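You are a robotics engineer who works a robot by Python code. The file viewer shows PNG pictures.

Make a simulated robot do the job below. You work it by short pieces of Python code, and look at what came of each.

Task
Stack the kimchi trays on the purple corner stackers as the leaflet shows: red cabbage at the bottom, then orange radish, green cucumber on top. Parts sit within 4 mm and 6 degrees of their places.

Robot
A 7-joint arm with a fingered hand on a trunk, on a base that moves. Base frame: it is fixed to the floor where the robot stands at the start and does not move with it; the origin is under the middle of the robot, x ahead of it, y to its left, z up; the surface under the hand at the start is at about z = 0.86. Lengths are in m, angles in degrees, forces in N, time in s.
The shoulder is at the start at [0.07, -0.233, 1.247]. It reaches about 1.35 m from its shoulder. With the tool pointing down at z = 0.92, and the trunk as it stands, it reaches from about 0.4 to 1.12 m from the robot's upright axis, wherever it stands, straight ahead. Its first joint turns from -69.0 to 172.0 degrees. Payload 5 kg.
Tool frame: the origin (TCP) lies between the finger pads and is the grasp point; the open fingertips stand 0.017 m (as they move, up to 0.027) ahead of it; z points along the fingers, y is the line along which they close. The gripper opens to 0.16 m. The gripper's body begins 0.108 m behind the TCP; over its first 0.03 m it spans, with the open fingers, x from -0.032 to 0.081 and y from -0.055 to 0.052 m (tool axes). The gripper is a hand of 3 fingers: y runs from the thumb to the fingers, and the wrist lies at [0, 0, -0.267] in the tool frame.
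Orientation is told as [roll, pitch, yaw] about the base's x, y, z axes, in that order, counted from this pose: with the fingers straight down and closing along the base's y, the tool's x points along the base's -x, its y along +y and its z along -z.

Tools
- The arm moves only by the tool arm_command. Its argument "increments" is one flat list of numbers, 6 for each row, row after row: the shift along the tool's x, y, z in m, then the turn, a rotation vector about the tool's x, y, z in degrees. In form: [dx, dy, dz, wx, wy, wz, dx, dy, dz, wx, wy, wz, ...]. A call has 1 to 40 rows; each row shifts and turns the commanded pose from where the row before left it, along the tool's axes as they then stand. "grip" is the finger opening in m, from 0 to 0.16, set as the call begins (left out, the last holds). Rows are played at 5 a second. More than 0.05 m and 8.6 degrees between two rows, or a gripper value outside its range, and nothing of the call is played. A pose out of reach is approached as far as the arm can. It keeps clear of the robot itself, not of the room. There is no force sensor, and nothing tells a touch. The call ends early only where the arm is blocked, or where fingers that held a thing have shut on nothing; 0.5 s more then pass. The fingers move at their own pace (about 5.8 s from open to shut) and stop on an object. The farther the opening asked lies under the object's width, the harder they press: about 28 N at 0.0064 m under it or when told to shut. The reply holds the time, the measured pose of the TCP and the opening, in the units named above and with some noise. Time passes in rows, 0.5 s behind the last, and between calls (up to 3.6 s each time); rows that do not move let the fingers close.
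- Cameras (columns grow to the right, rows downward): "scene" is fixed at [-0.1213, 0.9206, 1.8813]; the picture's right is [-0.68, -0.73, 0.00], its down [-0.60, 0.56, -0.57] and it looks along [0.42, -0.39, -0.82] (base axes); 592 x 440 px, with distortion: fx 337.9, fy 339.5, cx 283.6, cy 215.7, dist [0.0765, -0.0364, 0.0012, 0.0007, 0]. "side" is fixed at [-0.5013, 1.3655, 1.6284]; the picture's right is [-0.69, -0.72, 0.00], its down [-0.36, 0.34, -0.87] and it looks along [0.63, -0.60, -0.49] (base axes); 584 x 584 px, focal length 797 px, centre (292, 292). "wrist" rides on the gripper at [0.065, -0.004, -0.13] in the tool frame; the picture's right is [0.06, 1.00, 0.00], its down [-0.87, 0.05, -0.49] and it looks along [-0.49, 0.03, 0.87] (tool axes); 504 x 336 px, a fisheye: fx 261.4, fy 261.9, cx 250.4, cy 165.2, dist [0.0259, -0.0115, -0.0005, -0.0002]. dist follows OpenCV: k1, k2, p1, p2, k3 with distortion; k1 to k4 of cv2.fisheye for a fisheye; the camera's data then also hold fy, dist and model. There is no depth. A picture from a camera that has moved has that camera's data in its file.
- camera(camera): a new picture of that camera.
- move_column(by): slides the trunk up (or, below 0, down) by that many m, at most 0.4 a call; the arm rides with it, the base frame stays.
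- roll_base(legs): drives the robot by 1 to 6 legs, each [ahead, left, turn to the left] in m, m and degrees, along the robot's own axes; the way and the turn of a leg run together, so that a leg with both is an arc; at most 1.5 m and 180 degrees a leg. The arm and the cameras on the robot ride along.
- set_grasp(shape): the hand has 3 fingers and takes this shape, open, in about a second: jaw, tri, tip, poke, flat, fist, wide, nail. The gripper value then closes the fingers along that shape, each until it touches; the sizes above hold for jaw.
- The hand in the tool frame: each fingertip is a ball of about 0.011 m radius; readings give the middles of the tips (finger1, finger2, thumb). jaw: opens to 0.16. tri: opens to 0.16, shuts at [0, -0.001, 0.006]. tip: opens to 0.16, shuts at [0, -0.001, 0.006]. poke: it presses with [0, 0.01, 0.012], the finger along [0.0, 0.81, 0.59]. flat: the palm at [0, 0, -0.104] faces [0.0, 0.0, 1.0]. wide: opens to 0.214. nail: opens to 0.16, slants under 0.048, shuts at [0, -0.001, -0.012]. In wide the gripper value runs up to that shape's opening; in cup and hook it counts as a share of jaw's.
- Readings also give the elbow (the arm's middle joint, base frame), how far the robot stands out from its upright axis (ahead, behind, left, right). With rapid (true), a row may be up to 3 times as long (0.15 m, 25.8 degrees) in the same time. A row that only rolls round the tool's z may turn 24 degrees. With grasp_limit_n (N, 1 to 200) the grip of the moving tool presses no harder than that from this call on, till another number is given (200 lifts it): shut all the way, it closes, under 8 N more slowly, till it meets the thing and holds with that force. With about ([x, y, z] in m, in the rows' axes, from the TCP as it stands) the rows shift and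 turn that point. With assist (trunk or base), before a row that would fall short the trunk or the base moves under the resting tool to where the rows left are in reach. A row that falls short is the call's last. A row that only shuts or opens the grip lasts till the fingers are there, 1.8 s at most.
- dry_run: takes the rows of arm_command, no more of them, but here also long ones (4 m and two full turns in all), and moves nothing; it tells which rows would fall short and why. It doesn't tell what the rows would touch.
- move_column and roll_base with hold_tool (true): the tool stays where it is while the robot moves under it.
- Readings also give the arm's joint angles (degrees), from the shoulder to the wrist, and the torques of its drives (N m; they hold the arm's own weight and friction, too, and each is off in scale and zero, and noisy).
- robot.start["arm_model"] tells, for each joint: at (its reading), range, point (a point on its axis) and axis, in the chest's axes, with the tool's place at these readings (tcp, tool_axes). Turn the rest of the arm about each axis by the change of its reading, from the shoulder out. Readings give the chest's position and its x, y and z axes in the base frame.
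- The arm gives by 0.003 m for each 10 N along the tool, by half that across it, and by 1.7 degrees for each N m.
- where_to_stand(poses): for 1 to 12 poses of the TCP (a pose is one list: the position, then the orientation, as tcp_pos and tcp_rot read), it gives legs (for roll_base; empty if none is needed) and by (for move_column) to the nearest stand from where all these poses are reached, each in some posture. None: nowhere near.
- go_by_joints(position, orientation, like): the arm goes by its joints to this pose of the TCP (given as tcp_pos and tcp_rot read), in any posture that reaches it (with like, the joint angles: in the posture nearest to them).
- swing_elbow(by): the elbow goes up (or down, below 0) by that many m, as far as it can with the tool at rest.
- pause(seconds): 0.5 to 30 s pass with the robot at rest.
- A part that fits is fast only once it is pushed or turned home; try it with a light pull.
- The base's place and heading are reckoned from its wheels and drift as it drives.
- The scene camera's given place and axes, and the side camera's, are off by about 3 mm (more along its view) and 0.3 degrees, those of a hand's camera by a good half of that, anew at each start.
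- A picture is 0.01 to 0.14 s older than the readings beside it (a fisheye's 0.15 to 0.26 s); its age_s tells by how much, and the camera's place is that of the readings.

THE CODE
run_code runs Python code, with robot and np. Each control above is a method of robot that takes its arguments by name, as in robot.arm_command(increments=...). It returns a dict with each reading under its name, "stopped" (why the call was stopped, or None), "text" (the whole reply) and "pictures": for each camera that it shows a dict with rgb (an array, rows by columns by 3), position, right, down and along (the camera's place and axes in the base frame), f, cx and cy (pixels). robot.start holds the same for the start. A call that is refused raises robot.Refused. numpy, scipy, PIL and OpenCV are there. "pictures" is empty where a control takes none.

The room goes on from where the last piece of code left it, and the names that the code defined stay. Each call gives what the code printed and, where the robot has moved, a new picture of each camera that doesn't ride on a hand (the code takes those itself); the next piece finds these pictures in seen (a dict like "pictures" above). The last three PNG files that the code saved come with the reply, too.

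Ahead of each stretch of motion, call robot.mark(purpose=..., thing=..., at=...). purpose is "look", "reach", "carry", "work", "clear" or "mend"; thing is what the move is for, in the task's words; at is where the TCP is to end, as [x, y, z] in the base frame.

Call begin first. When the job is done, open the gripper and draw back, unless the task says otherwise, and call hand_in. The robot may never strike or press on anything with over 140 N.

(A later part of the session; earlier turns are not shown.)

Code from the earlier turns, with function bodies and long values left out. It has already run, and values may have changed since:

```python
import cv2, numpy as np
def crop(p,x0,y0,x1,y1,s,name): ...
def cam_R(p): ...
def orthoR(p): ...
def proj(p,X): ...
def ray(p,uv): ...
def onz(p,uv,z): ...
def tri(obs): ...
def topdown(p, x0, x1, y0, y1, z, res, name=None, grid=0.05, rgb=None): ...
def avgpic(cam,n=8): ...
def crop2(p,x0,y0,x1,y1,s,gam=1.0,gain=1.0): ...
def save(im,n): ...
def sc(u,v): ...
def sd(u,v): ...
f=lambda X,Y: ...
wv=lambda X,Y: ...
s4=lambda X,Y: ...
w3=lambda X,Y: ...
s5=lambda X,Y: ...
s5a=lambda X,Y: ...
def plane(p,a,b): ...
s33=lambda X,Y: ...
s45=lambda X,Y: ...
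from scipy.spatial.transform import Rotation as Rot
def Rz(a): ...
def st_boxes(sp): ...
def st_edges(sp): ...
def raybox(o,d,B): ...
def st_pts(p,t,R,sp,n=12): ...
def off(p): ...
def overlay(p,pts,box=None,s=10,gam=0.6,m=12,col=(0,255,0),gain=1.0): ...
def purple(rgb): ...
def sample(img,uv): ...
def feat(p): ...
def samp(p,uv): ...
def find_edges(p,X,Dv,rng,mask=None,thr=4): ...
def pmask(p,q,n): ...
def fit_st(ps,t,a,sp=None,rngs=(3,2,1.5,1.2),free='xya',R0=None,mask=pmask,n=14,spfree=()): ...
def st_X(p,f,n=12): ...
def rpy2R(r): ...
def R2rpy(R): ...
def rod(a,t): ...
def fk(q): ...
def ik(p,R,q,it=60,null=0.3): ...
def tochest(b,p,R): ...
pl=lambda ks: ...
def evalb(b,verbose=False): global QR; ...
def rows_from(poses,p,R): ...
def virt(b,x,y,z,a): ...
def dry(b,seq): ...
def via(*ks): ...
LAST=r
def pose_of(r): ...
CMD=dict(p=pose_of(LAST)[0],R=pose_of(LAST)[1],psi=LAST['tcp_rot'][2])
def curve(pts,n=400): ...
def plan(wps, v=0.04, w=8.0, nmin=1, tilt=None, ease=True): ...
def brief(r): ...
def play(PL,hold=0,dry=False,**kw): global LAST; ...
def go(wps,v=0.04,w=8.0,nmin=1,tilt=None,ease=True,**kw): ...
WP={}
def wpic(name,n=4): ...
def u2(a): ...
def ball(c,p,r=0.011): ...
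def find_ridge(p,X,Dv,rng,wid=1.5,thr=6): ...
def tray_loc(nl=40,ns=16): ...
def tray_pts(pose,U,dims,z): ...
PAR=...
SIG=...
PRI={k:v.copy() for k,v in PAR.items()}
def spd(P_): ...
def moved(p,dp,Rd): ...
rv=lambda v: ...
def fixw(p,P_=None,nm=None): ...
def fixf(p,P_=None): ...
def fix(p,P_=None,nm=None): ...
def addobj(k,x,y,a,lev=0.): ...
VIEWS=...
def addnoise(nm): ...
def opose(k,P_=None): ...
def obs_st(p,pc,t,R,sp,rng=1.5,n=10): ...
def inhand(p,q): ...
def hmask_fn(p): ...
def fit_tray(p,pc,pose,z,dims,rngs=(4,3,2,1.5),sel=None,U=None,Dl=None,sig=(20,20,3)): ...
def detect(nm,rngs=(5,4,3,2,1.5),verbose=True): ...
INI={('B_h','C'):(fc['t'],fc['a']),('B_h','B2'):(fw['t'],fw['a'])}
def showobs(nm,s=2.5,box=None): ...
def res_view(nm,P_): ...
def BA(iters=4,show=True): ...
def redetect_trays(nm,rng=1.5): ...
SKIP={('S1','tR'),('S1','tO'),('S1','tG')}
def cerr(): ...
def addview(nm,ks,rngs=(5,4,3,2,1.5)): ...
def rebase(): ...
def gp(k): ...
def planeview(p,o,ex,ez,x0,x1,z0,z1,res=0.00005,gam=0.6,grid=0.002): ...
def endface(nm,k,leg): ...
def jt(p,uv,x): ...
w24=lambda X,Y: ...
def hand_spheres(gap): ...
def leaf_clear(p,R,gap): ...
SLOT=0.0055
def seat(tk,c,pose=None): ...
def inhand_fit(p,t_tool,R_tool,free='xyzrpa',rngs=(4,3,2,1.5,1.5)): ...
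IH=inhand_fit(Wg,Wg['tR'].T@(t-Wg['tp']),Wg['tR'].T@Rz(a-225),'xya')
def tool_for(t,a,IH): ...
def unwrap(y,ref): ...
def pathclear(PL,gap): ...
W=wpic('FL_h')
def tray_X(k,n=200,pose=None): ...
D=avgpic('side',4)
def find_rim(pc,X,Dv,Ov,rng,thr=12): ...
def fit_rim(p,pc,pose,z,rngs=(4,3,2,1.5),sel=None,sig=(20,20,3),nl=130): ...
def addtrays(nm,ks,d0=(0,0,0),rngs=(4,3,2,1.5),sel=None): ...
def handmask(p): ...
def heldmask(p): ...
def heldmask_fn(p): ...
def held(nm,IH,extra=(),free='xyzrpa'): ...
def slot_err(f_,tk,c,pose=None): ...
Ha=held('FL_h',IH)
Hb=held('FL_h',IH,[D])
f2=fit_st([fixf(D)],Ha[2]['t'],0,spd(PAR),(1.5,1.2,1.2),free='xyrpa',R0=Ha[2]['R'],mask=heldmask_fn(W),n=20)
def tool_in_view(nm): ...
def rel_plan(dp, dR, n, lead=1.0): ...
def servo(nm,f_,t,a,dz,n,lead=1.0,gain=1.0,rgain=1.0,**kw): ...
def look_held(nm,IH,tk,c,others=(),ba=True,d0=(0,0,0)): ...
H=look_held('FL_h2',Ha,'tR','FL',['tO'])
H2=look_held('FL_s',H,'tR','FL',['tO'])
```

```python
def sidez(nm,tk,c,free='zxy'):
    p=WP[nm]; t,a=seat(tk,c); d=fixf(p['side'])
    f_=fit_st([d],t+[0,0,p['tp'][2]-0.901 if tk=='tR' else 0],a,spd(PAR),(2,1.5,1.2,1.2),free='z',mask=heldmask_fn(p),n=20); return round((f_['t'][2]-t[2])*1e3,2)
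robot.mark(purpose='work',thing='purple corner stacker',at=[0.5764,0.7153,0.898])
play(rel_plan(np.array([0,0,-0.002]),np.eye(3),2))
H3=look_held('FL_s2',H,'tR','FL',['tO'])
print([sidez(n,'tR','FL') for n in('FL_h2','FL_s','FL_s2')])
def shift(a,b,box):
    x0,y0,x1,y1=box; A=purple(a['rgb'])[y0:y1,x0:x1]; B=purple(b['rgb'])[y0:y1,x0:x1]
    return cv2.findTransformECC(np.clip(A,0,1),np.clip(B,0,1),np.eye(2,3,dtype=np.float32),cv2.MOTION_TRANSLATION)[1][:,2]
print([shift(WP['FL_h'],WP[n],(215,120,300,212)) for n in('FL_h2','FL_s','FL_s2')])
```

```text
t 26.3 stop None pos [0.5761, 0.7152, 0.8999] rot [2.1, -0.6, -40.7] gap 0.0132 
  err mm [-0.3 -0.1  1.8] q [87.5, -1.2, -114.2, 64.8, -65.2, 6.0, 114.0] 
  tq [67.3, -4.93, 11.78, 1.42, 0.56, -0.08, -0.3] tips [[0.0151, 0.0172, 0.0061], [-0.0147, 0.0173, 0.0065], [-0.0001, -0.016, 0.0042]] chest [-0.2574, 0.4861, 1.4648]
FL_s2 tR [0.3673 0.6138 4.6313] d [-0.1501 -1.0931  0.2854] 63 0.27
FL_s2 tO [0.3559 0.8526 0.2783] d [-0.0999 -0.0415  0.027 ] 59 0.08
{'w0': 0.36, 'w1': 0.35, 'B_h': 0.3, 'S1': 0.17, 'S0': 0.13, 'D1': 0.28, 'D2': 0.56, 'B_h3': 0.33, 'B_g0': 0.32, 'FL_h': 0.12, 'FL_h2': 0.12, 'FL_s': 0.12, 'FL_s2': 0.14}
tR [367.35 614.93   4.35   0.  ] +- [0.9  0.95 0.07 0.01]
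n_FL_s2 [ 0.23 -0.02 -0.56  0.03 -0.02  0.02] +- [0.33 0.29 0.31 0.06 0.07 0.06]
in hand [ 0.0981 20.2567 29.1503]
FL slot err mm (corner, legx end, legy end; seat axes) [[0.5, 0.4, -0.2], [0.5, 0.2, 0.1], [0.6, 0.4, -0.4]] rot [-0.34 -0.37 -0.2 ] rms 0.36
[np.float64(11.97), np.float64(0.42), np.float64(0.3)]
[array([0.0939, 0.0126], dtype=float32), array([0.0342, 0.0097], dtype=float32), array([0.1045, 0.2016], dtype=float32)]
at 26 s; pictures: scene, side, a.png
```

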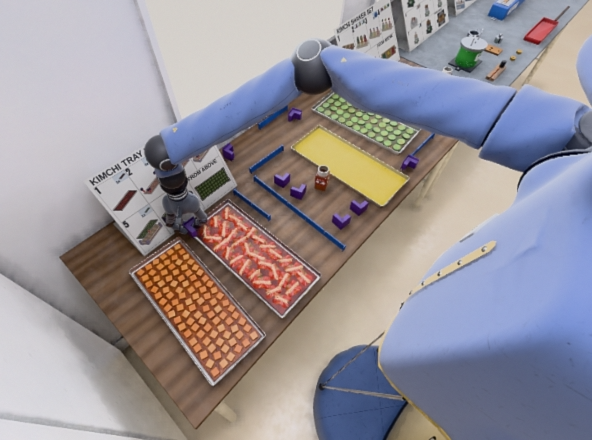

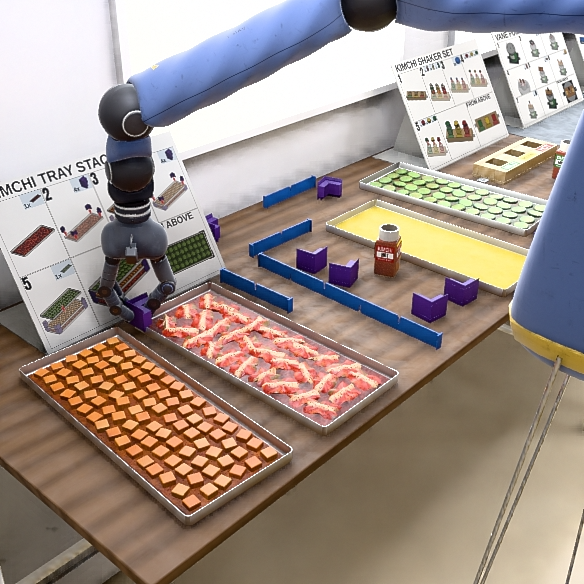

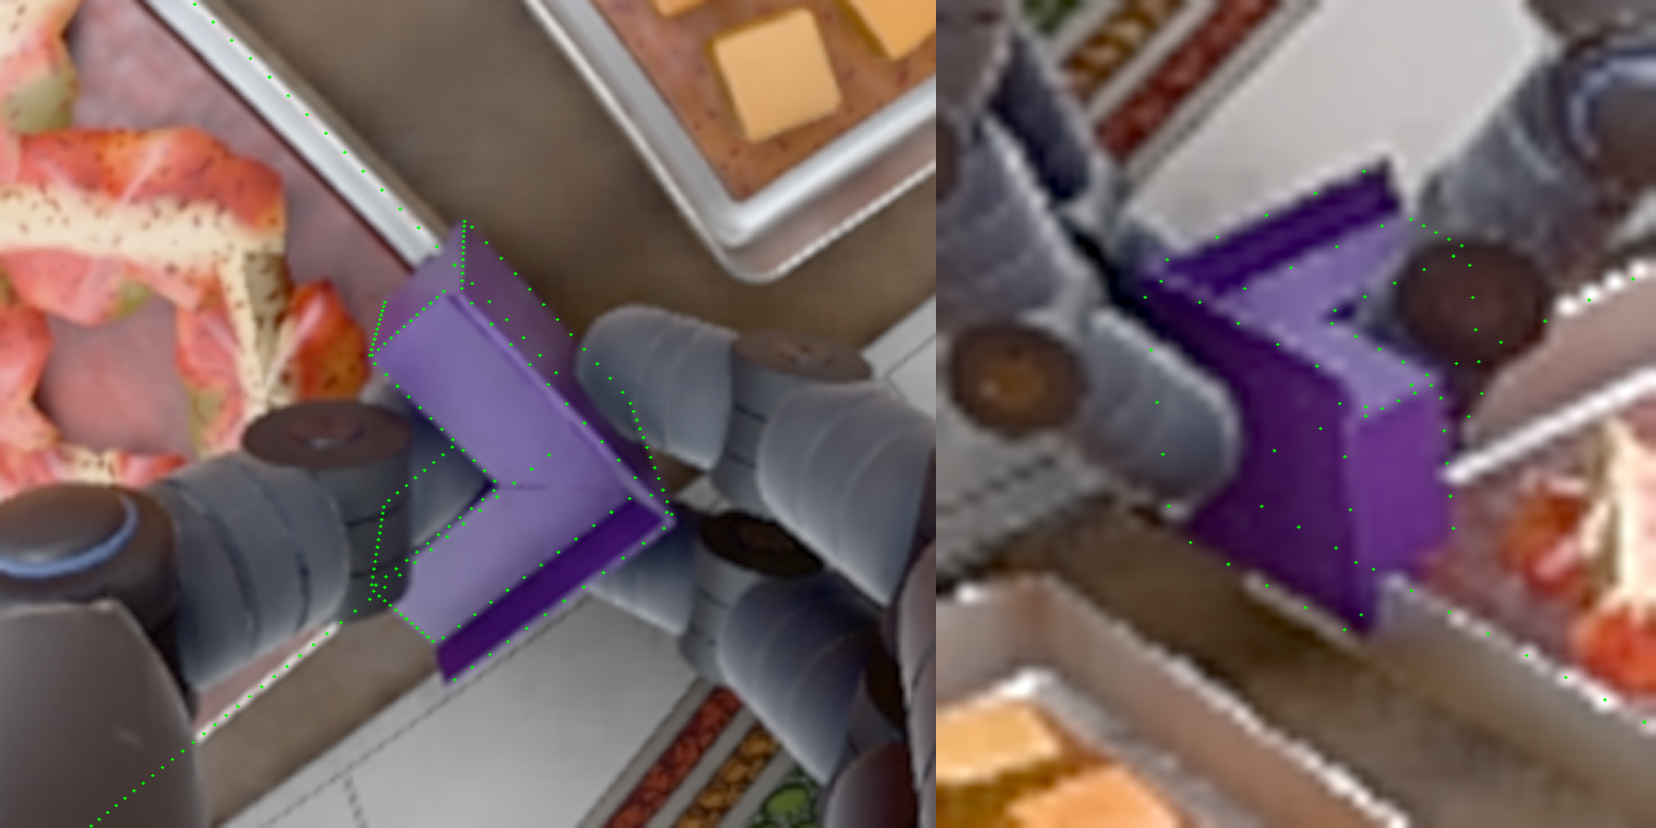

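```python
def release(gap=0.036,thing='purple corner stacker'):
    rebase(); robot.mark(purpose='clear',thing=thing,at=(CMD['p']+[0,0,0.003]).tolist())
    play(rel_plan(np.array([0,0,0.0025]),np.eye(3),2),hold=2,grip=gap)
def hover_look(k,others=()):
    nm=k+'_h'; p=wpic(nm); t,a=opose(k); f_=fit_st([fixw(p)],t,a,spd(PAR),(6,5,4,3,2,1.5),mask=hmask_fn(p))
    print(k,'seen',f_['t'],round(f_['a'],1),'d mm',np.round((f_['t']-t)*1e3,1),'rms',round(f_['rms'],2),f_['n'])
    save(overlay(fixw(p),st_X(p,f_),box=(0,0,504,336),s=2.5,gam=0.8),'a.png'); return f_
release()
rebase(); g,psi=gp('F'); c=CMD['p']; p0=CMD['psi']
PL=plan([[c[0],c[1],0.95,p0],[c[0]-0.005,c[1],1.0,p0],[g[0]+0.02,g[1]+0.03,1.02,psi],[g[0],g[1],0.94,psi]],tilt=[0,0])
assert pathclear(PL,0.036)>0.003
robot.mark(purpose='reach',thing='purple corner stacker',at=[g[0],g[1],0.89])
play(PL,grip=0.04)
fF=hover_look('F')
D=avgpic('side'); S=avgpic('scene')
def check(D,tk,c,free='xyarp',show=True):
    t,a=seat(tk,c); f_=fit_st([fixf(D)],t,a,spd(PAR),(2,1.5,1.2,1.2),free=free,n=20); slot_err(f_,tk,c)
    f0=dict(t=t,R=Rz(a-225),sp=spd(PAR)); return overlay(fixf(D),st_X(D,f0,6),m=28,s=10)
save(check(D,'tR','FL'),'b.png')
```

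```text
t 27.4 stop None pos [0.5744, 0.7152, 0.8998] rot [2.1, -0.6, -40.6] gap 0.0385 
  err mm [-1.7  0.  -2.6] q [87.4, -1.3, -114.2, 64.8, -65.2, 6.0, 114.1] 
  tq [74.41, -4.01, 13.24, 0.91, 0.68, -0.65, -0.33] tips [[0.0147, 0.0291, 0.0061], [-0.0145, 0.0288, 0.0058], [0.0006, -0.0312, 0.0054]] chest [-0.256, 0.4868, 1.4642]
rows 19 leaflet 0.0087 wall 0.1715
t 31.6 stop None pos [0.2436, 0.3072, 0.9387] rot [0.3, -0.2, 44.0] gap 0.0404 
  err mm [ 0.9  1.  -1.3] q [96.4, 44.3, -125.9, 133.5, -62.9, -17.7, 44.5] 
  tq [48.64, -5.13, 11.39, 6.32, 0.55, -0.58, -0.31] tips [[0.0145, 0.031, 0.0065], [-0.0151, 0.029, 0.0054], [-0.0004, -0.0326, 0.005]] chest [-0.2586, 0.4822, 1.4681]
F seen [0.2253 0.321  0.8606] 132.1 d mm [-2.8 -0.3  0. ] rms 0.38 182
FL slot err mm (corner, legx end, legy end; seat axes) [[-0.4, 0.6, -0.1], [-0.4, 1.1, -0.3], [-0.9, 0.6, -0.2]] rot [-0.17  0.39  0.64] rms 0.28
at 32 s; pictures: scene, side, a.png, b.png
```

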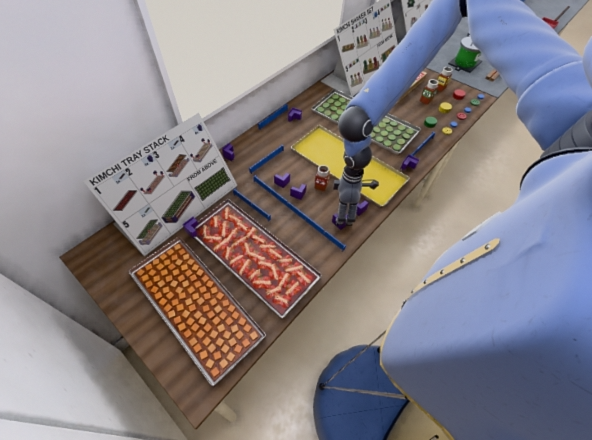

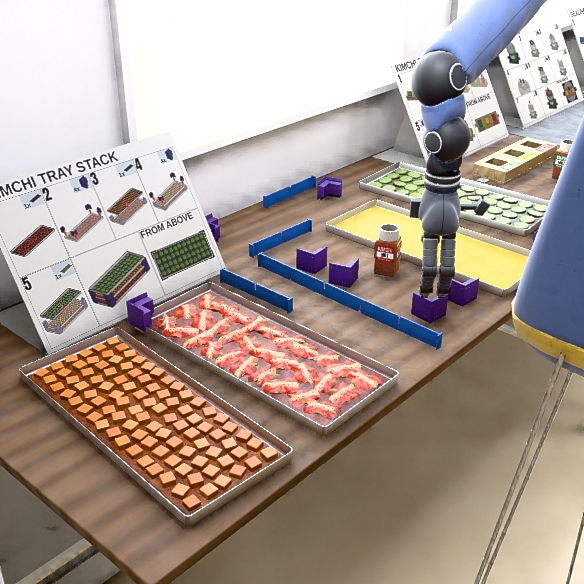

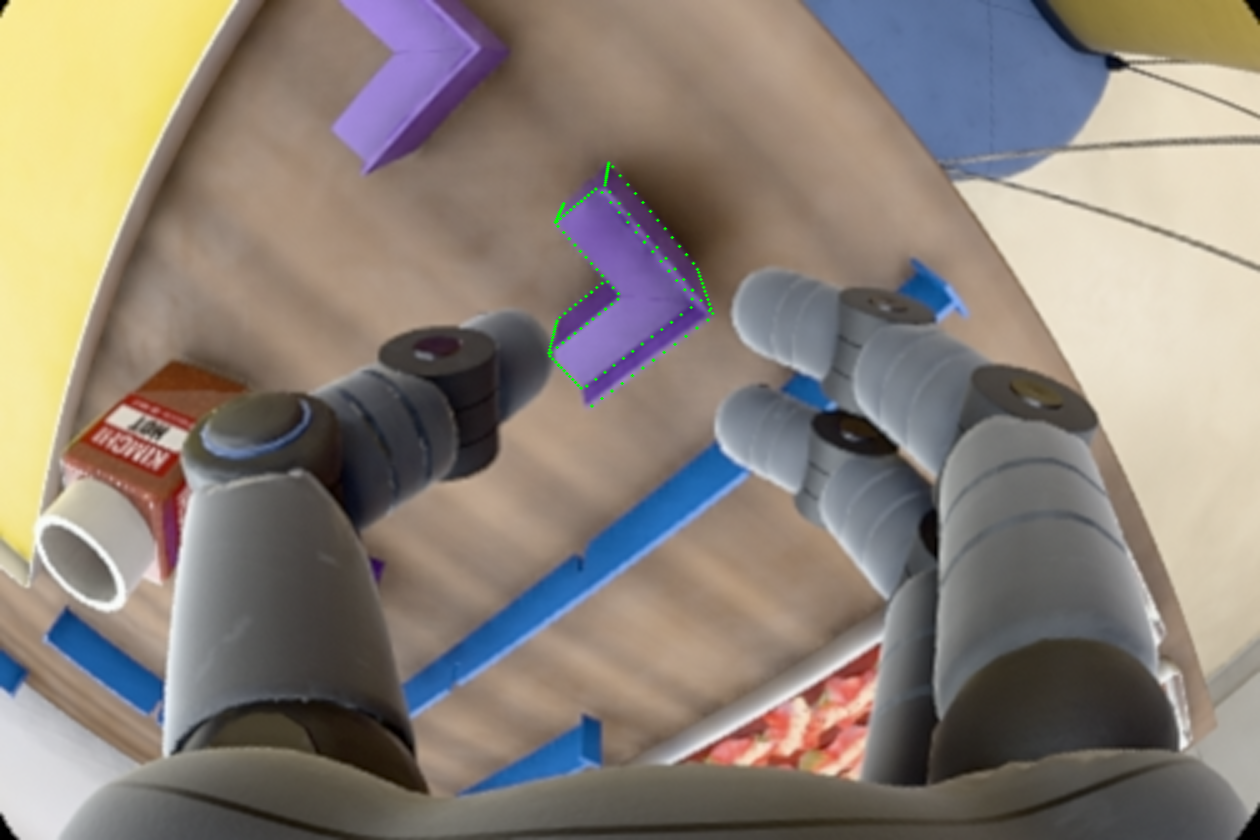

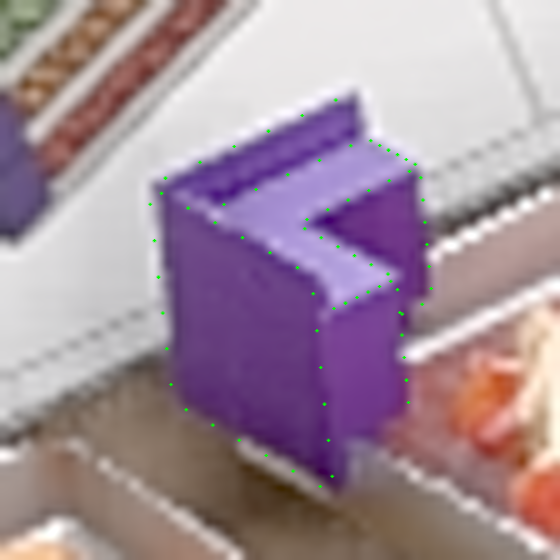

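```python
IH0=(np.array([-0.0003,0.0203,0.0298]),H2[1].copy())
def reg(k,f_,more=()):
    nm=k+'_h'; VIEWS[nm]=(WP[nm],[k]+list(more)); addnoise(nm); INI[nm,k]=(f_['t'],f_['a']); detect(nm,(3,2,1.5),verbose=False); BA(3,['wc','zt','n_'+nm,k])
def pick(k,dz=0.029):
    nm=k+'_h'; tp,tR=tool_in_view(nm); rebase(); g,psi=gp(k); psi=unwrap(psi,CMD['psi']); g=g+0.7*(CMD['p']-tp)
    go([[g[0],g[1],0.925,psi],[g[0],g[1],g[2]+dz,psi]],v=0.018,tilt=[0,0])
    play([],hold=3,grip=0.0,grasp_limit_n=15); wpic(k+'_g'); assert 0.008<LAST['finger_gap']<0.02
def tilt_psi(R,ref):
    psi=unwrap(R2rpy(R)[2],ref); return Rot.from_matrix(R@rpy2R([0,0,psi]).T).as_rotvec(degrees=True)[:2],psi
def carry(tk,c,ref,mids=(),zc=0.985,dz=0.021):
    rebase(); p,R=tool_for(*seat(tk,c),IH0); tl,psi=tilt_psi(R,ref); s=CMD['p']; p0=CMD['psi']
    PL=plan([[s[0],s[1],zc,p0]]+list(mids)+[[p[0],p[1],max(zc,p[2]+0.08),psi],[p[0],p[1],p[2]+dz,psi]],tilt=tl)
    assert pathclear(PL,0.015)>0.005
    robot.mark(purpose='carry',thing='purple corner stacker',at=p.tolist()); play(PL)
reg('F',fF,['G']); pick('F'); carry('tR','NL',48)
H=look_held('NL_h',IH0,'tR','NL')
save(showobs('NL_h'),'b.png')
```

```text
{'w0': 0.36, 'w1': 0.35, 'B_h': 0.3, 'S1': 0.19, 'S0': 0.13, 'D1': 0.32, 'D2': 0.55, 'B_h3': 0.33, 'B_g0': 0.33, 'FL_h': 0.12, 'FL_h2': 0.12, 'FL_s': 0.12, 'FL_s2': 0.14, 'F_h': 0.6}
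wc [-1.36 -2.49 -2.2   0.07 -0.06  0.02] +- [0.59 0.6  2.34 0.07 0.08 0.07]
zt [860.17] +- [2.4]
F [226.87 320.5  132.21  -0.  ] +- [0.65 0.74 0.34 0.01]
n_F_h [ 0.3   0.08  0.82  0.02 -0.04 -0.05] +- [0.46 0.46 0.43 0.08 0.08 0.08]
t 33.4 stop None pos [0.2396, 0.3044, 0.8891] rot [-0.4, 0.1, 42.1] gap 0.0404 
  err mm [-1.1 -0.5  0.5] q [89.3, 44.4, -123.7, 130.2, -63.3, -22.2, 43.7] 
  tq [48.56, -4.13, 11.55, 7.17, 0.58, -0.52, -0.33] tips [[0.0145, 0.031, 0.0065], [-0.0151, 0.029, 0.0054], [-0.0004, -0.0326, 0.005]] chest [-0.2595, 0.4803, 1.4664]
t 35.7 stop None pos [0.2396, 0.3046, 0.8892] rot [-0.4, 0.1, 42.1] gap 0.0151 
  err mm [-1.1 -0.3  0.6] q [89.3, 44.4, -123.7, 130.3, -63.3, -22.2, 43.6] 
  tq [48.08, -3.88, 11.5, 7.23, 0.49, -0.45, -0.33] tips [[0.0146, 0.0177, 0.006], [-0.0151, 0.0178, 0.0066], [-0.0004, -0.016, 0.0036]] chest [-0.2595, 0.4804, 1.4664]
rows 14 leaflet 0.4015 wall 0.5537
t 39.0 stop None pos [0.1435, 0.6811, 0.9225] rot [2.1, -0.4, 49.4] gap 0.0133 
  err mm [-0.2 -0.1  1.8] q [87.6, -0.2, -113.2, 119.8, -68.7, -13.4, 73.2] 
  tq [54.56, -4.66, 13.71, 5.43, 0.64, -0.57, -0.25] tips [[0.015, 0.0155, 0.005], [-0.0149, 0.0157, 0.0057], [0.0001, -0.0151, 0.0037]] chest [-0.2591, 0.4858, 1.4667]
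NL_h tR [0.3656 0.6152 4.4611] d [-0.9886  1.207   0.0969] 75 0.21
{'w0': 0.36, 'w1': 0.35, 'B_h': 0.3, 'S1': 0.19, 'S0': 0.13, 'D1': 0.31, 'D2': 0.56, 'B_h3': 0.33, 'B_g0': 0.33, 'FL_h': 0.12, 'FL_h2': 0.12, 'FL_s': 0.12, 'FL_s2': 0.14, 'F_h': 0.64, 'NL_h': 0.18}
tR [365.76 614.05   4.36   0.  ] +- [0.46 0.46 0.06 0.01]
n_NL_h [ 0.31 -0.26 -0.15 -0.03  0.06 -0.03] +- [0.42 0.44 0.44 0.08 0.06 0.08]
in hand [-0.2712 18.9381 27.1308]
NL slot err mm (corner, legx end, legy end; seat axes) [[1.9, 1.9, 25.3], [1.9, 1.6, 25.7], [2.2, 1.9, 25.4]] rot [ 0.1  -0.55 -0.44] rms 0.29
at 39 s; pictures: scene, side, a.png, b.png
```

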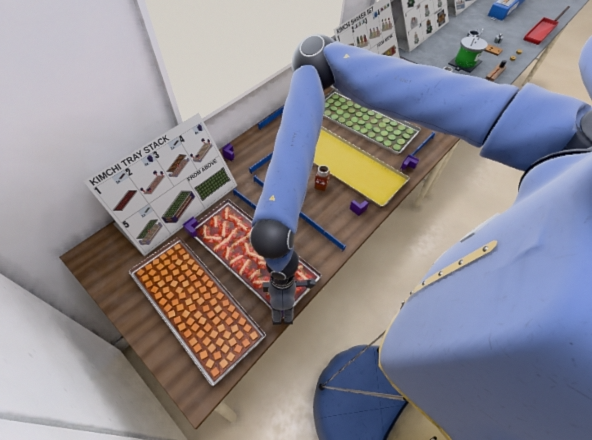

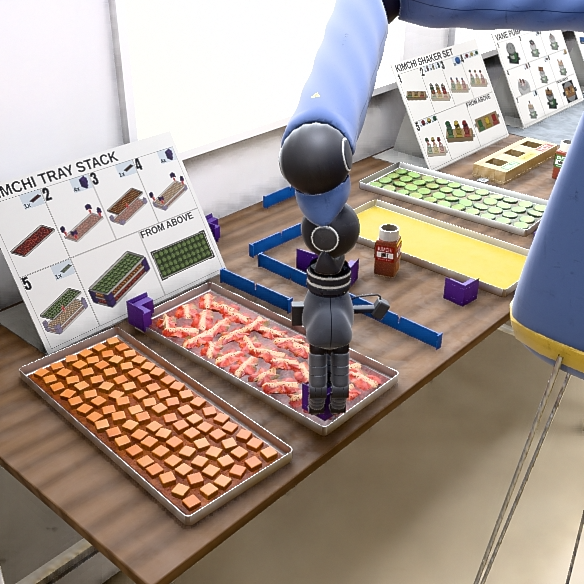

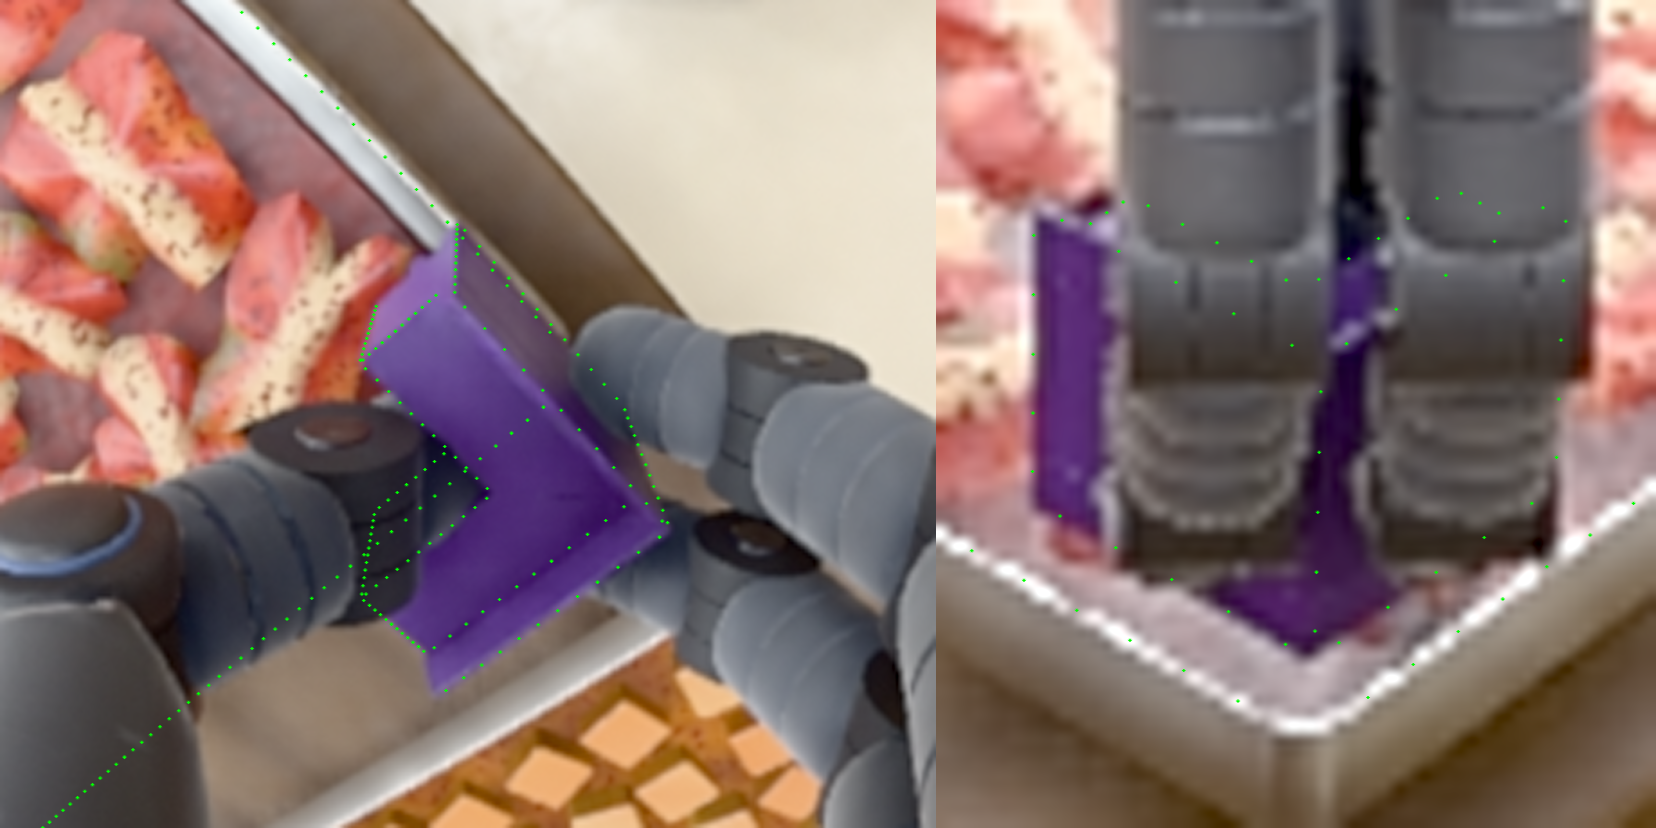

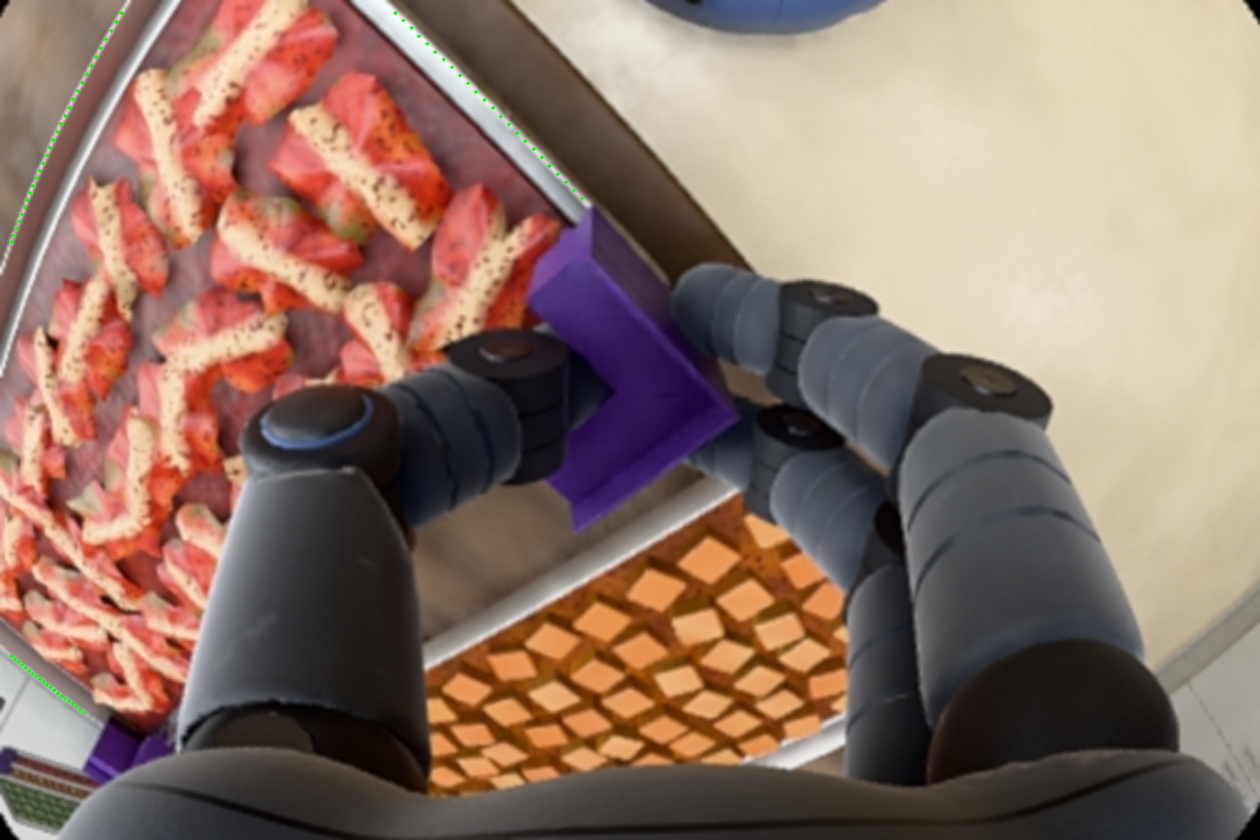

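```python
SKIP.add(('F_h','G'))
def lat_err(f_,tk,c):
    t,a=seat(tk,c); R=Rz(a-225); L=spd(PAR)['L']; Q=np.array([[SLOT,SLOT,0],[L,SLOT,0],[SLOT,L,0]]); e=((Q@f_['R'].T+f_['t'])-t)@R-Q
    return np.abs(e[:,:2]).max()
def lower(nm,H,tk,c,others=()):
    servo(nm,H[2],*seat(tk,c),0.0115,3,lead=0.7,gain=0.9)
    H=look_held(nm+'2',H,tk,c,others)
    if lat_err(H[2],tk,c)>0.0017: print('NOT ALIGNED'); return H
    servo(nm+'2',H[2],*seat(tk,c),-0.002,5,lead=0.4,gain=0.6,rgain=0.5)
    return look_held(nm+'3',H,tk,c,others)
H=lower('NL_h',H,'tR','NL')
```

```text
servo mm [ -1.8   1.4 -13.9] deg [0.54 0.14 0.44]
t 39.9 stop None pos [0.1409, 0.683, 0.908] rot [2.7, -1.0, 49.9] gap 0.0132 
  err mm [-0.8  0.5 -0.6] q [86.3, 0.1, -114.1, 119.3, -67.6, -15.1, 71.7] 
  tq [54.44, -4.36, 13.62, 5.8, 0.7, -0.59, -0.27] tips [[0.0151, 0.0172, 0.0061], [-0.0144, 0.0165, 0.0061], [-0.0004, -0.0159, 0.0042]] chest [-0.2591, 0.4862, 1.4667]
NL_h2 tR [0.3661 0.6156 4.41  ] d [0.3402 1.5457 0.0456] 32 0.28
{'w0': 0.35, 'w1': 0.35, 'B_h': 0.3, 'S1': 0.17, 'S0': 0.13, 'D1': 0.29, 'D2': 0.55, 'B_h3': 0.33, 'B_g0': 0.33, 'FL_h': 0.12, 'FL_h2': 0.12, 'FL_s': 0.12, 'FL_s2': 0.14, 'F_h': 0.4, 'NL_h': 0.19, 'NL_h2': 0.27}
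tR [365.67 614.2    4.34   0.  ] +- [0.41 0.42 0.06 0.01]
n_NL_h2 [-0.43 -0.35  0.46 -0.03 -0.05 -0.01] +- [0.38 0.42 0.44 0.07 0.07 0.08]
in hand [ 1.2277 20.6821 28.0519]
NL slot err mm (corner, legx end, legy end; seat axes) [[-0.4, -3.3, 11.1], [-0.4, -3.2, 10.9], [-0.5, -3.3, 11.2]] rot [0.2  0.25 0.17] rms 0.28
NOT ALIGNED
at 40 s; pictures: scene, side, a.png
```

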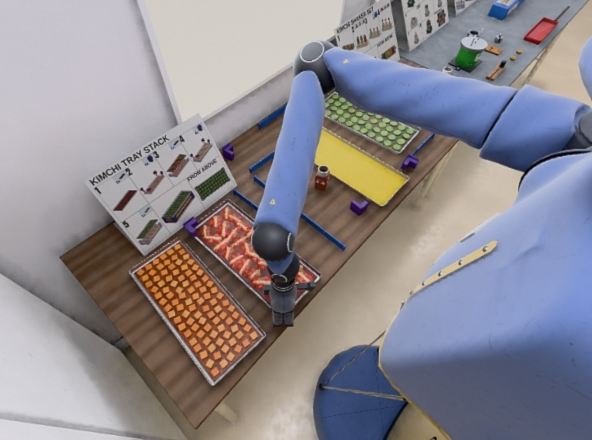

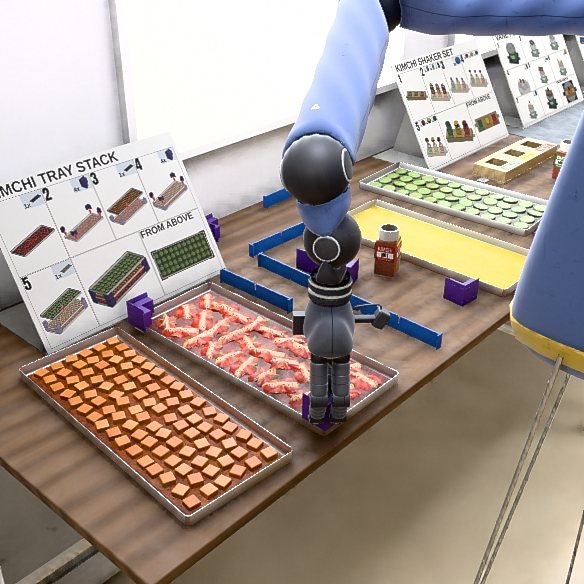

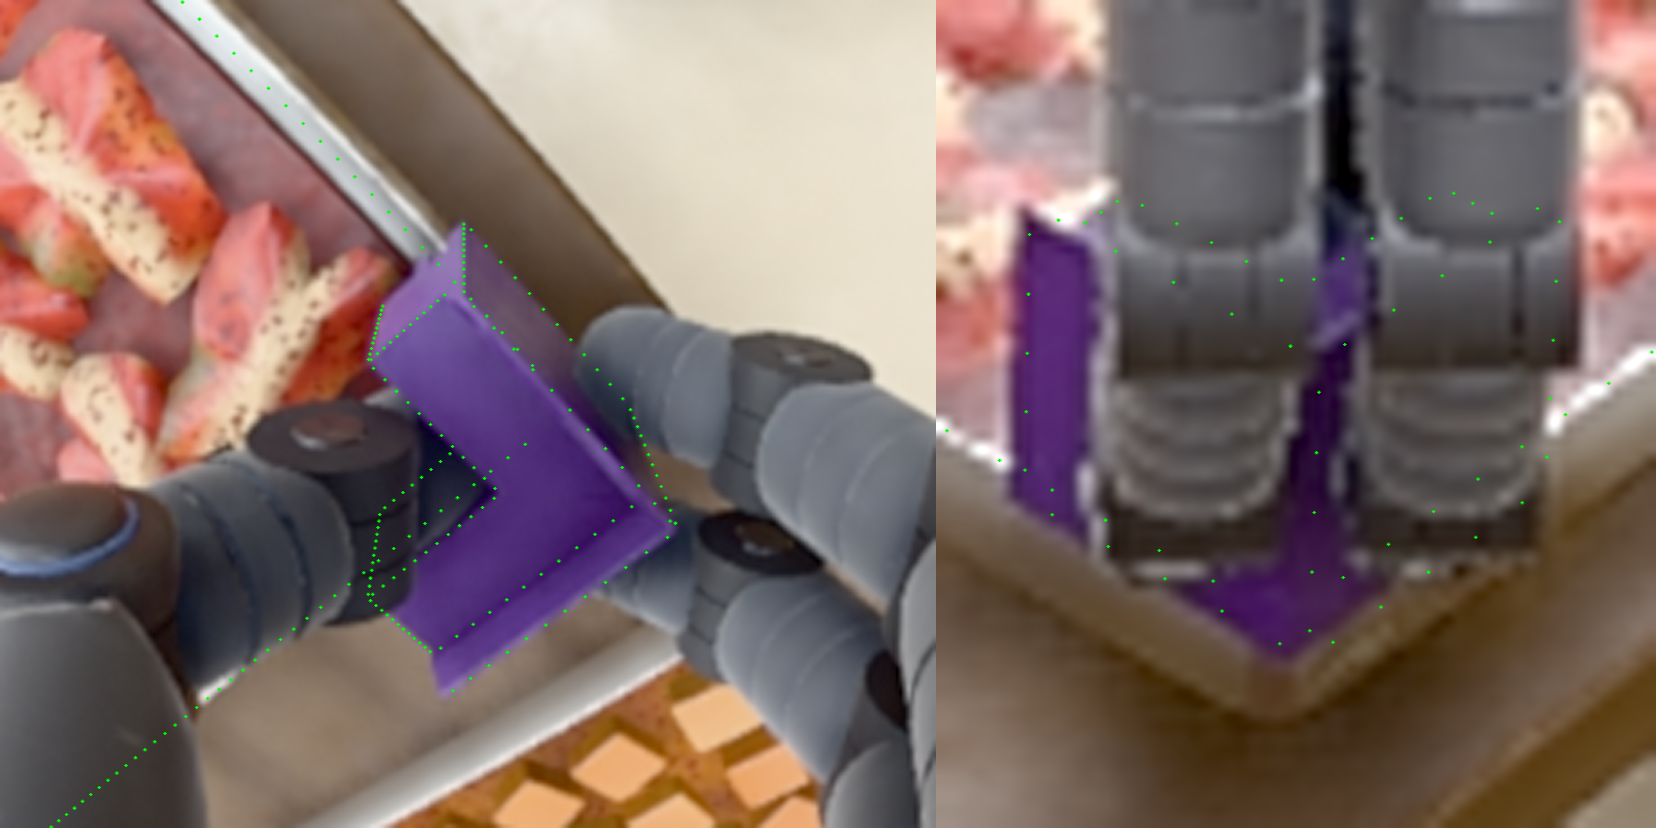

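```python
p=WP['NL_h2']; pn=avgpic('wrist',4); print(shift(p,pn,(215,120,300,212)), pn['position']-p['position'])
save(np.hstack([showobs('NL_h2',8)[0:800,1150:2050],showobs('NL_h',8)[0:800,1150:2050]]),'a.png')
save(showobs('NL_h2'),'b.png')
```

```text
[ 0.0134 -0.0023] [0. 0. 0.]
at 40 s; pictures: a.png, b.png
```

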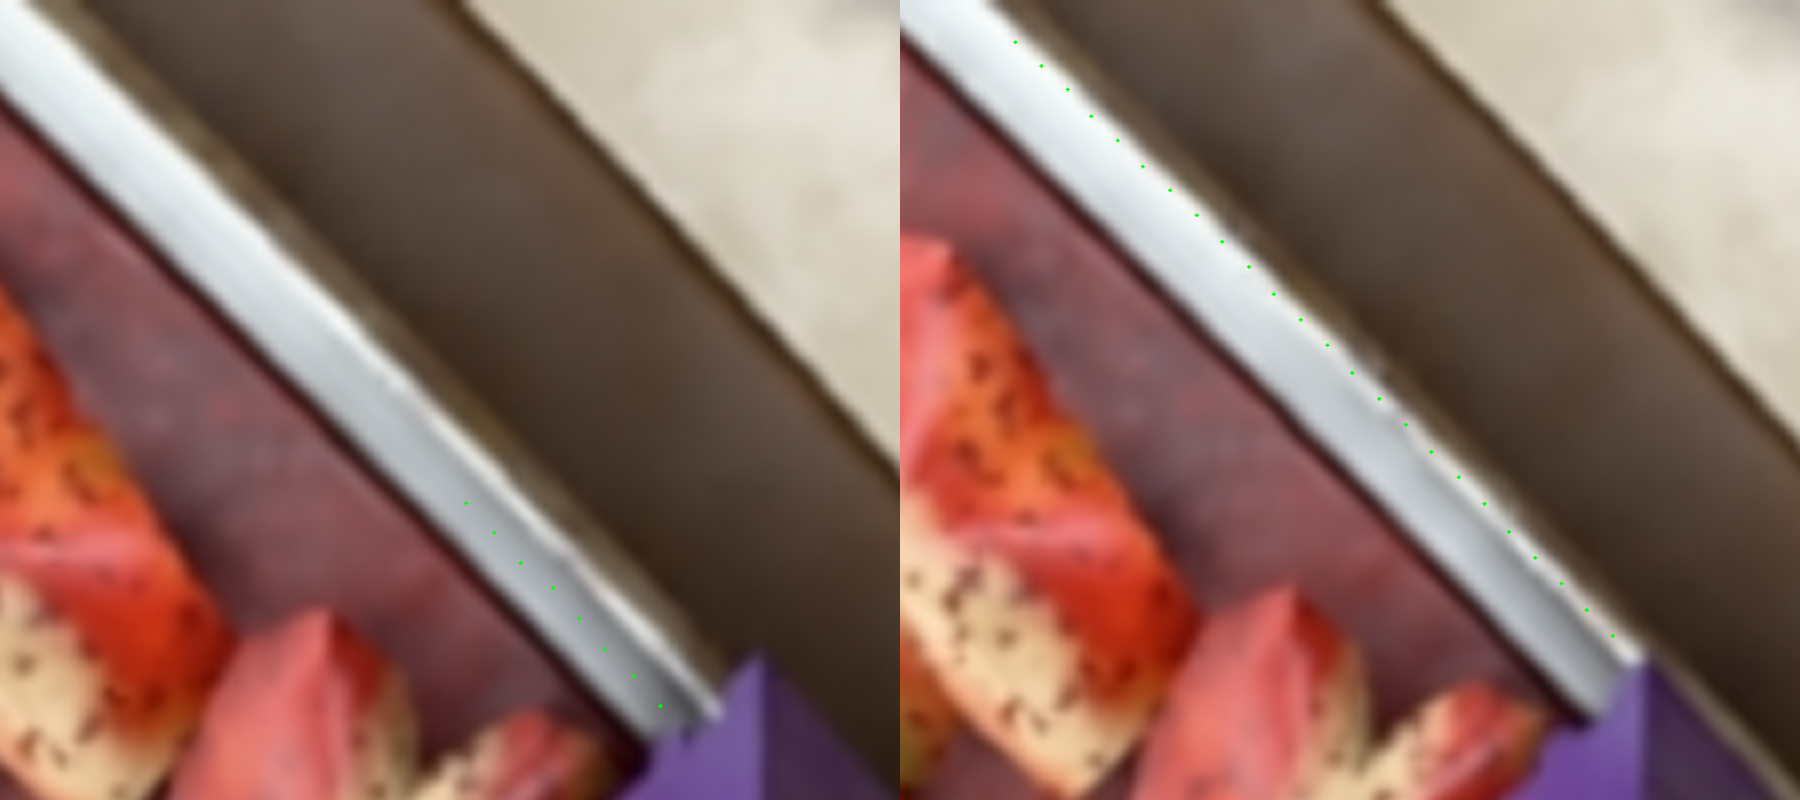

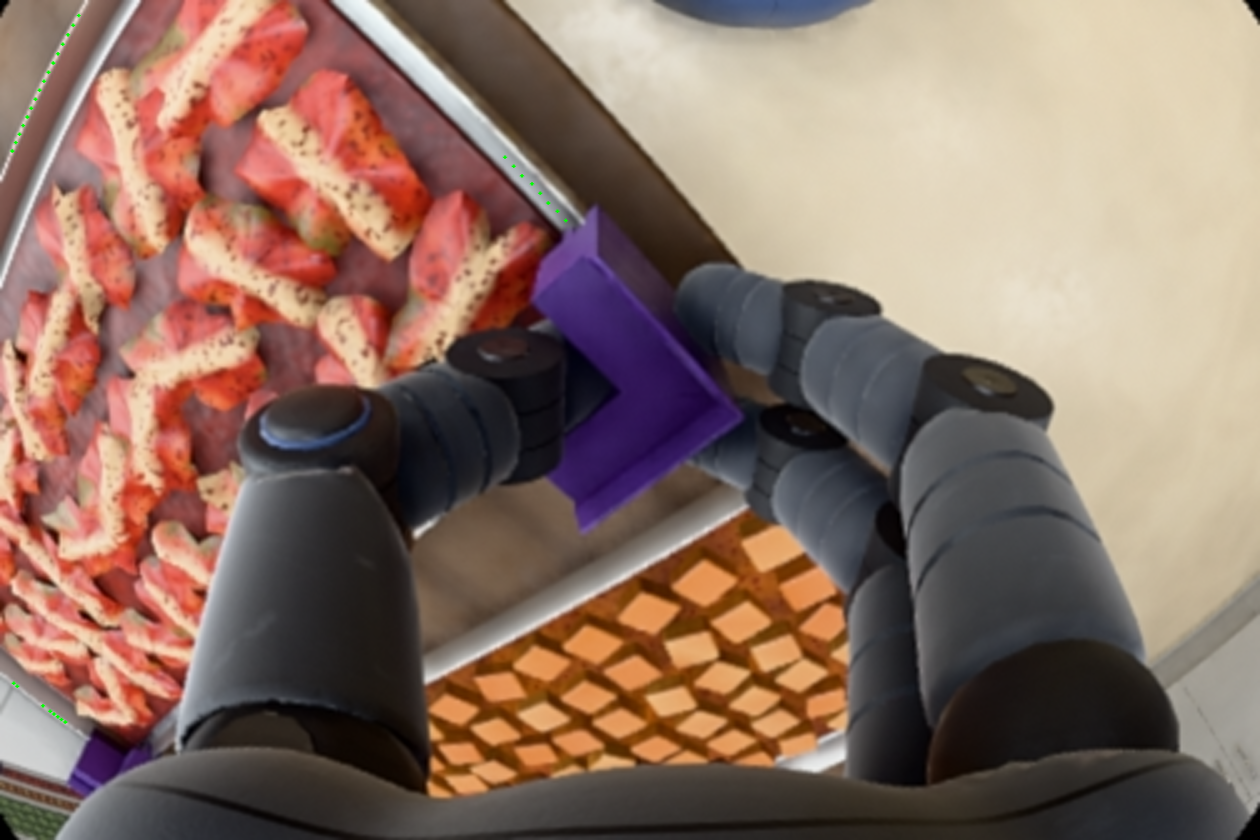

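```python
def addnoise(nm): PAR['n_'+nm]=np.zeros(6); PRI['n_'+nm]=np.zeros(6); SIG['n_'+nm]=[.8,.8,.8,.12,.12,.12]
for k in SIG:
    if k.startswith('n_'): SIG[k]=[.8,.8,.8,.12,.12,.12]
def rel_plan(dp,dR,n,lead=1.0):
    rebase(); p,R,ps=CMD['p'],CMD['R'],CMD['psi']; w=Rot.from_matrix(dR).as_rotvec(degrees=True); PL=[]
    for i in range(1,n+1):
        s=np.sin(i/n*np.pi/2); u=min(1,s/lead); R2=rv(w*u)@R
        PL.append((p+dp*[u,u,s],R2,unwrap(R2rpy(R2)[2],ps)))
    return PL
def look_held(nm,IH,tk,c,others=(),new=True):
    p=wpic(nm) if new else WP[nm]; heldmask(p); addtrays(nm,[tk]+list(others),(0,0,0),(6,4,2,1.5))
    BA(3,['n_'+nm,tk])
    H=held(nm,IH); print('in hand',H[0]*1e3); slot_err(H[2],tk,c); Dn=avgpic('side',4); p['side']=Dn
    X=np.vstack([st_X(p,H[2]),tray_X(tk,100)]); pc=fixw(p,None,nm); cu=proj(fixf(Dn),H[2]['t']+H[2]['R']@[.015,.015,.02])[0].astype(int)
    save(np.hstack([overlay(pc,X,box=(110,20,370,250),s=3.6,gam=0.7),overlay(fixf(Dn),np.vstack([st_X(Dn,H[2],5),tray_X(tk,50)]),box=(cu[0]-30,cu[1]-34,cu[0]+30,cu[1]+35),s=12,gam=0.7)]),'a.png'); return H
import io,contextlib
_BA=BA
def BA(iters=4,show=True):
    b=io.StringIO()
    with contextlib.redirect_stdout(b): _BA(iters,show)
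    l=b.getvalue().split('\n'); print('...'+l[0][-70:]); print('\n'.join(l[1:]),end='')
PAR['n_NL_h2'][:]=0
H=look_held('NL_h2',H,'tR','NL',new=False)
```

```text
NL_h2 tR [0.3633 0.6159 4.6879] d [-2.3244  1.6712  0.3436] 57 0.15
...'FL_s': 0.12, 'FL_s2': 0.13, 'F_h': 0.38, 'NL_h': 0.14, 'NL_h2': 0.17}
tR [365.07 613.8    4.38   0.  ] +- [0.57 0.57 0.07 0.01]
n_NL_h2 [ 1.01 -0.13  0.44 -0.01 -0.09 -0.05] +- [0.52 0.64 0.65 0.11 0.09 0.11]
in hand [ 1.4211 20.1155 27.79  ]
NL slot err mm (corner, legx end, legy end; seat axes) [[-0.5, -0.8, 11.2], [-0.5, -0.7, 11.0], [-0.6, -0.8, 11.4]] rot [0.24 0.28 0.11] rms 0.28
at 40 s; pictures: a.png
```

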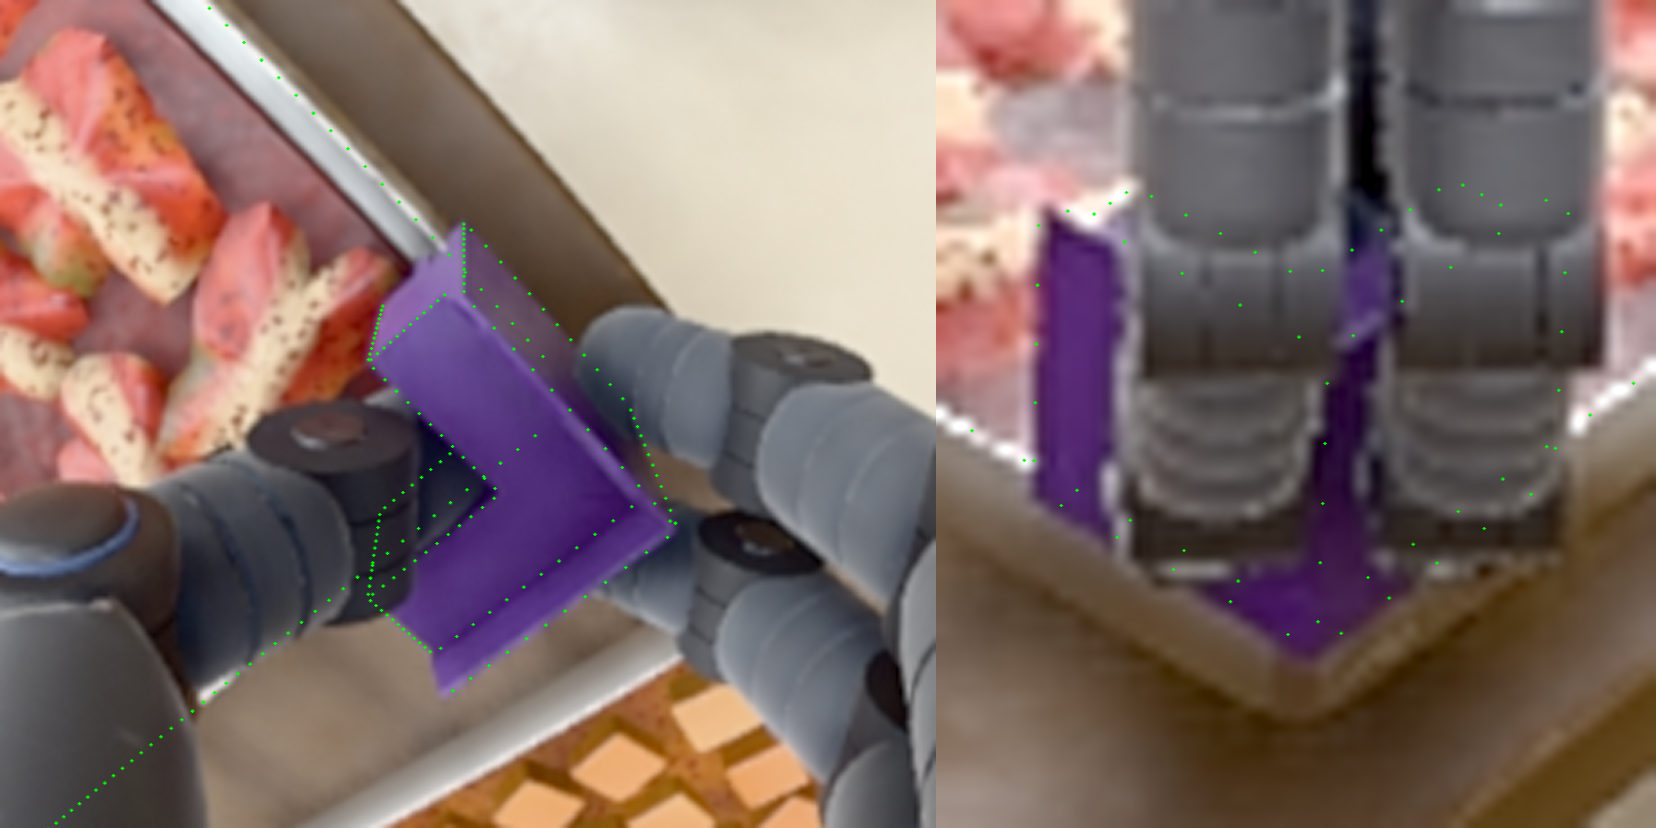

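```python
servo('NL_h2',H[2],*seat('tR','NL'),0.0,5,lead=0.4,gain=1.0,rgain=0.5)
H=look_held('NL_h3',H,'tR','NL')
def sidez(nm,tk,c,z0=0):
    p=WP[nm]; t,a=seat(tk,c); d=fixf(p['side'])
    f_=fit_st([d],t+[0,0,z0],a,spd(PAR),(2.5,1.5,1.2,1.2),free='z',mask=heldmask_fn(p),n=20); return round((f_['t'][2]-t[2])*1e3,2)
print(sidez('NL_h2','tR','NL',0.008),sidez('NL_h3','tR','NL'))
```

```text
servo mm [  0.8  -0.4 -11.2] deg [-0.15  0.11 -0.06]
t 41.1 stop None pos [0.1431, 0.6831, 0.8989] rot [2.7, -1.0, 49.9] gap 0.0132 
  err mm [1.4 0.5 2.1] q [85.6, 0.2, -114.7, 118.5, -67.3, -15.7, 70.8] 
  tq [51.01, -4.91, 12.21, 5.47, 0.79, -0.54, -0.39] tips [[0.0151, 0.0172, 0.0061], [-0.0144, 0.0165, 0.0061], [-0.0004, -0.0159, 0.0042]] chest [-0.2596, 0.4856, 1.4668]
NL_h3 tR [0.3663 0.6139 4.5451] d [1.1947 0.0773 0.1671] 52 0.06
...FL_s2': 0.13, 'F_h': 0.37, 'NL_h': 0.14, 'NL_h2': 0.16, 'NL_h3': 0.12}
tR [365.3  613.87   4.38   0.  ] +- [0.52 0.53 0.07 0.01]
n_NL_h3 [-0.77  0.17 -0.04  0.02  0.02 -0.02] +- [0.46 0.57 0.42 0.11 0.09 0.11]
in hand [ 1.8505 18.4405 28.4753]
NL slot err mm (corner, legx end, legy end; seat axes) [[0.5, -0.1, 0.9], [0.5, -0.0, 1.2], [0.5, -0.1, 0.7]] rot [-0.22 -0.48  0.06] rms 0.27
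8.78 0.73
at 41 s; pictures: scene, side, a.png
```

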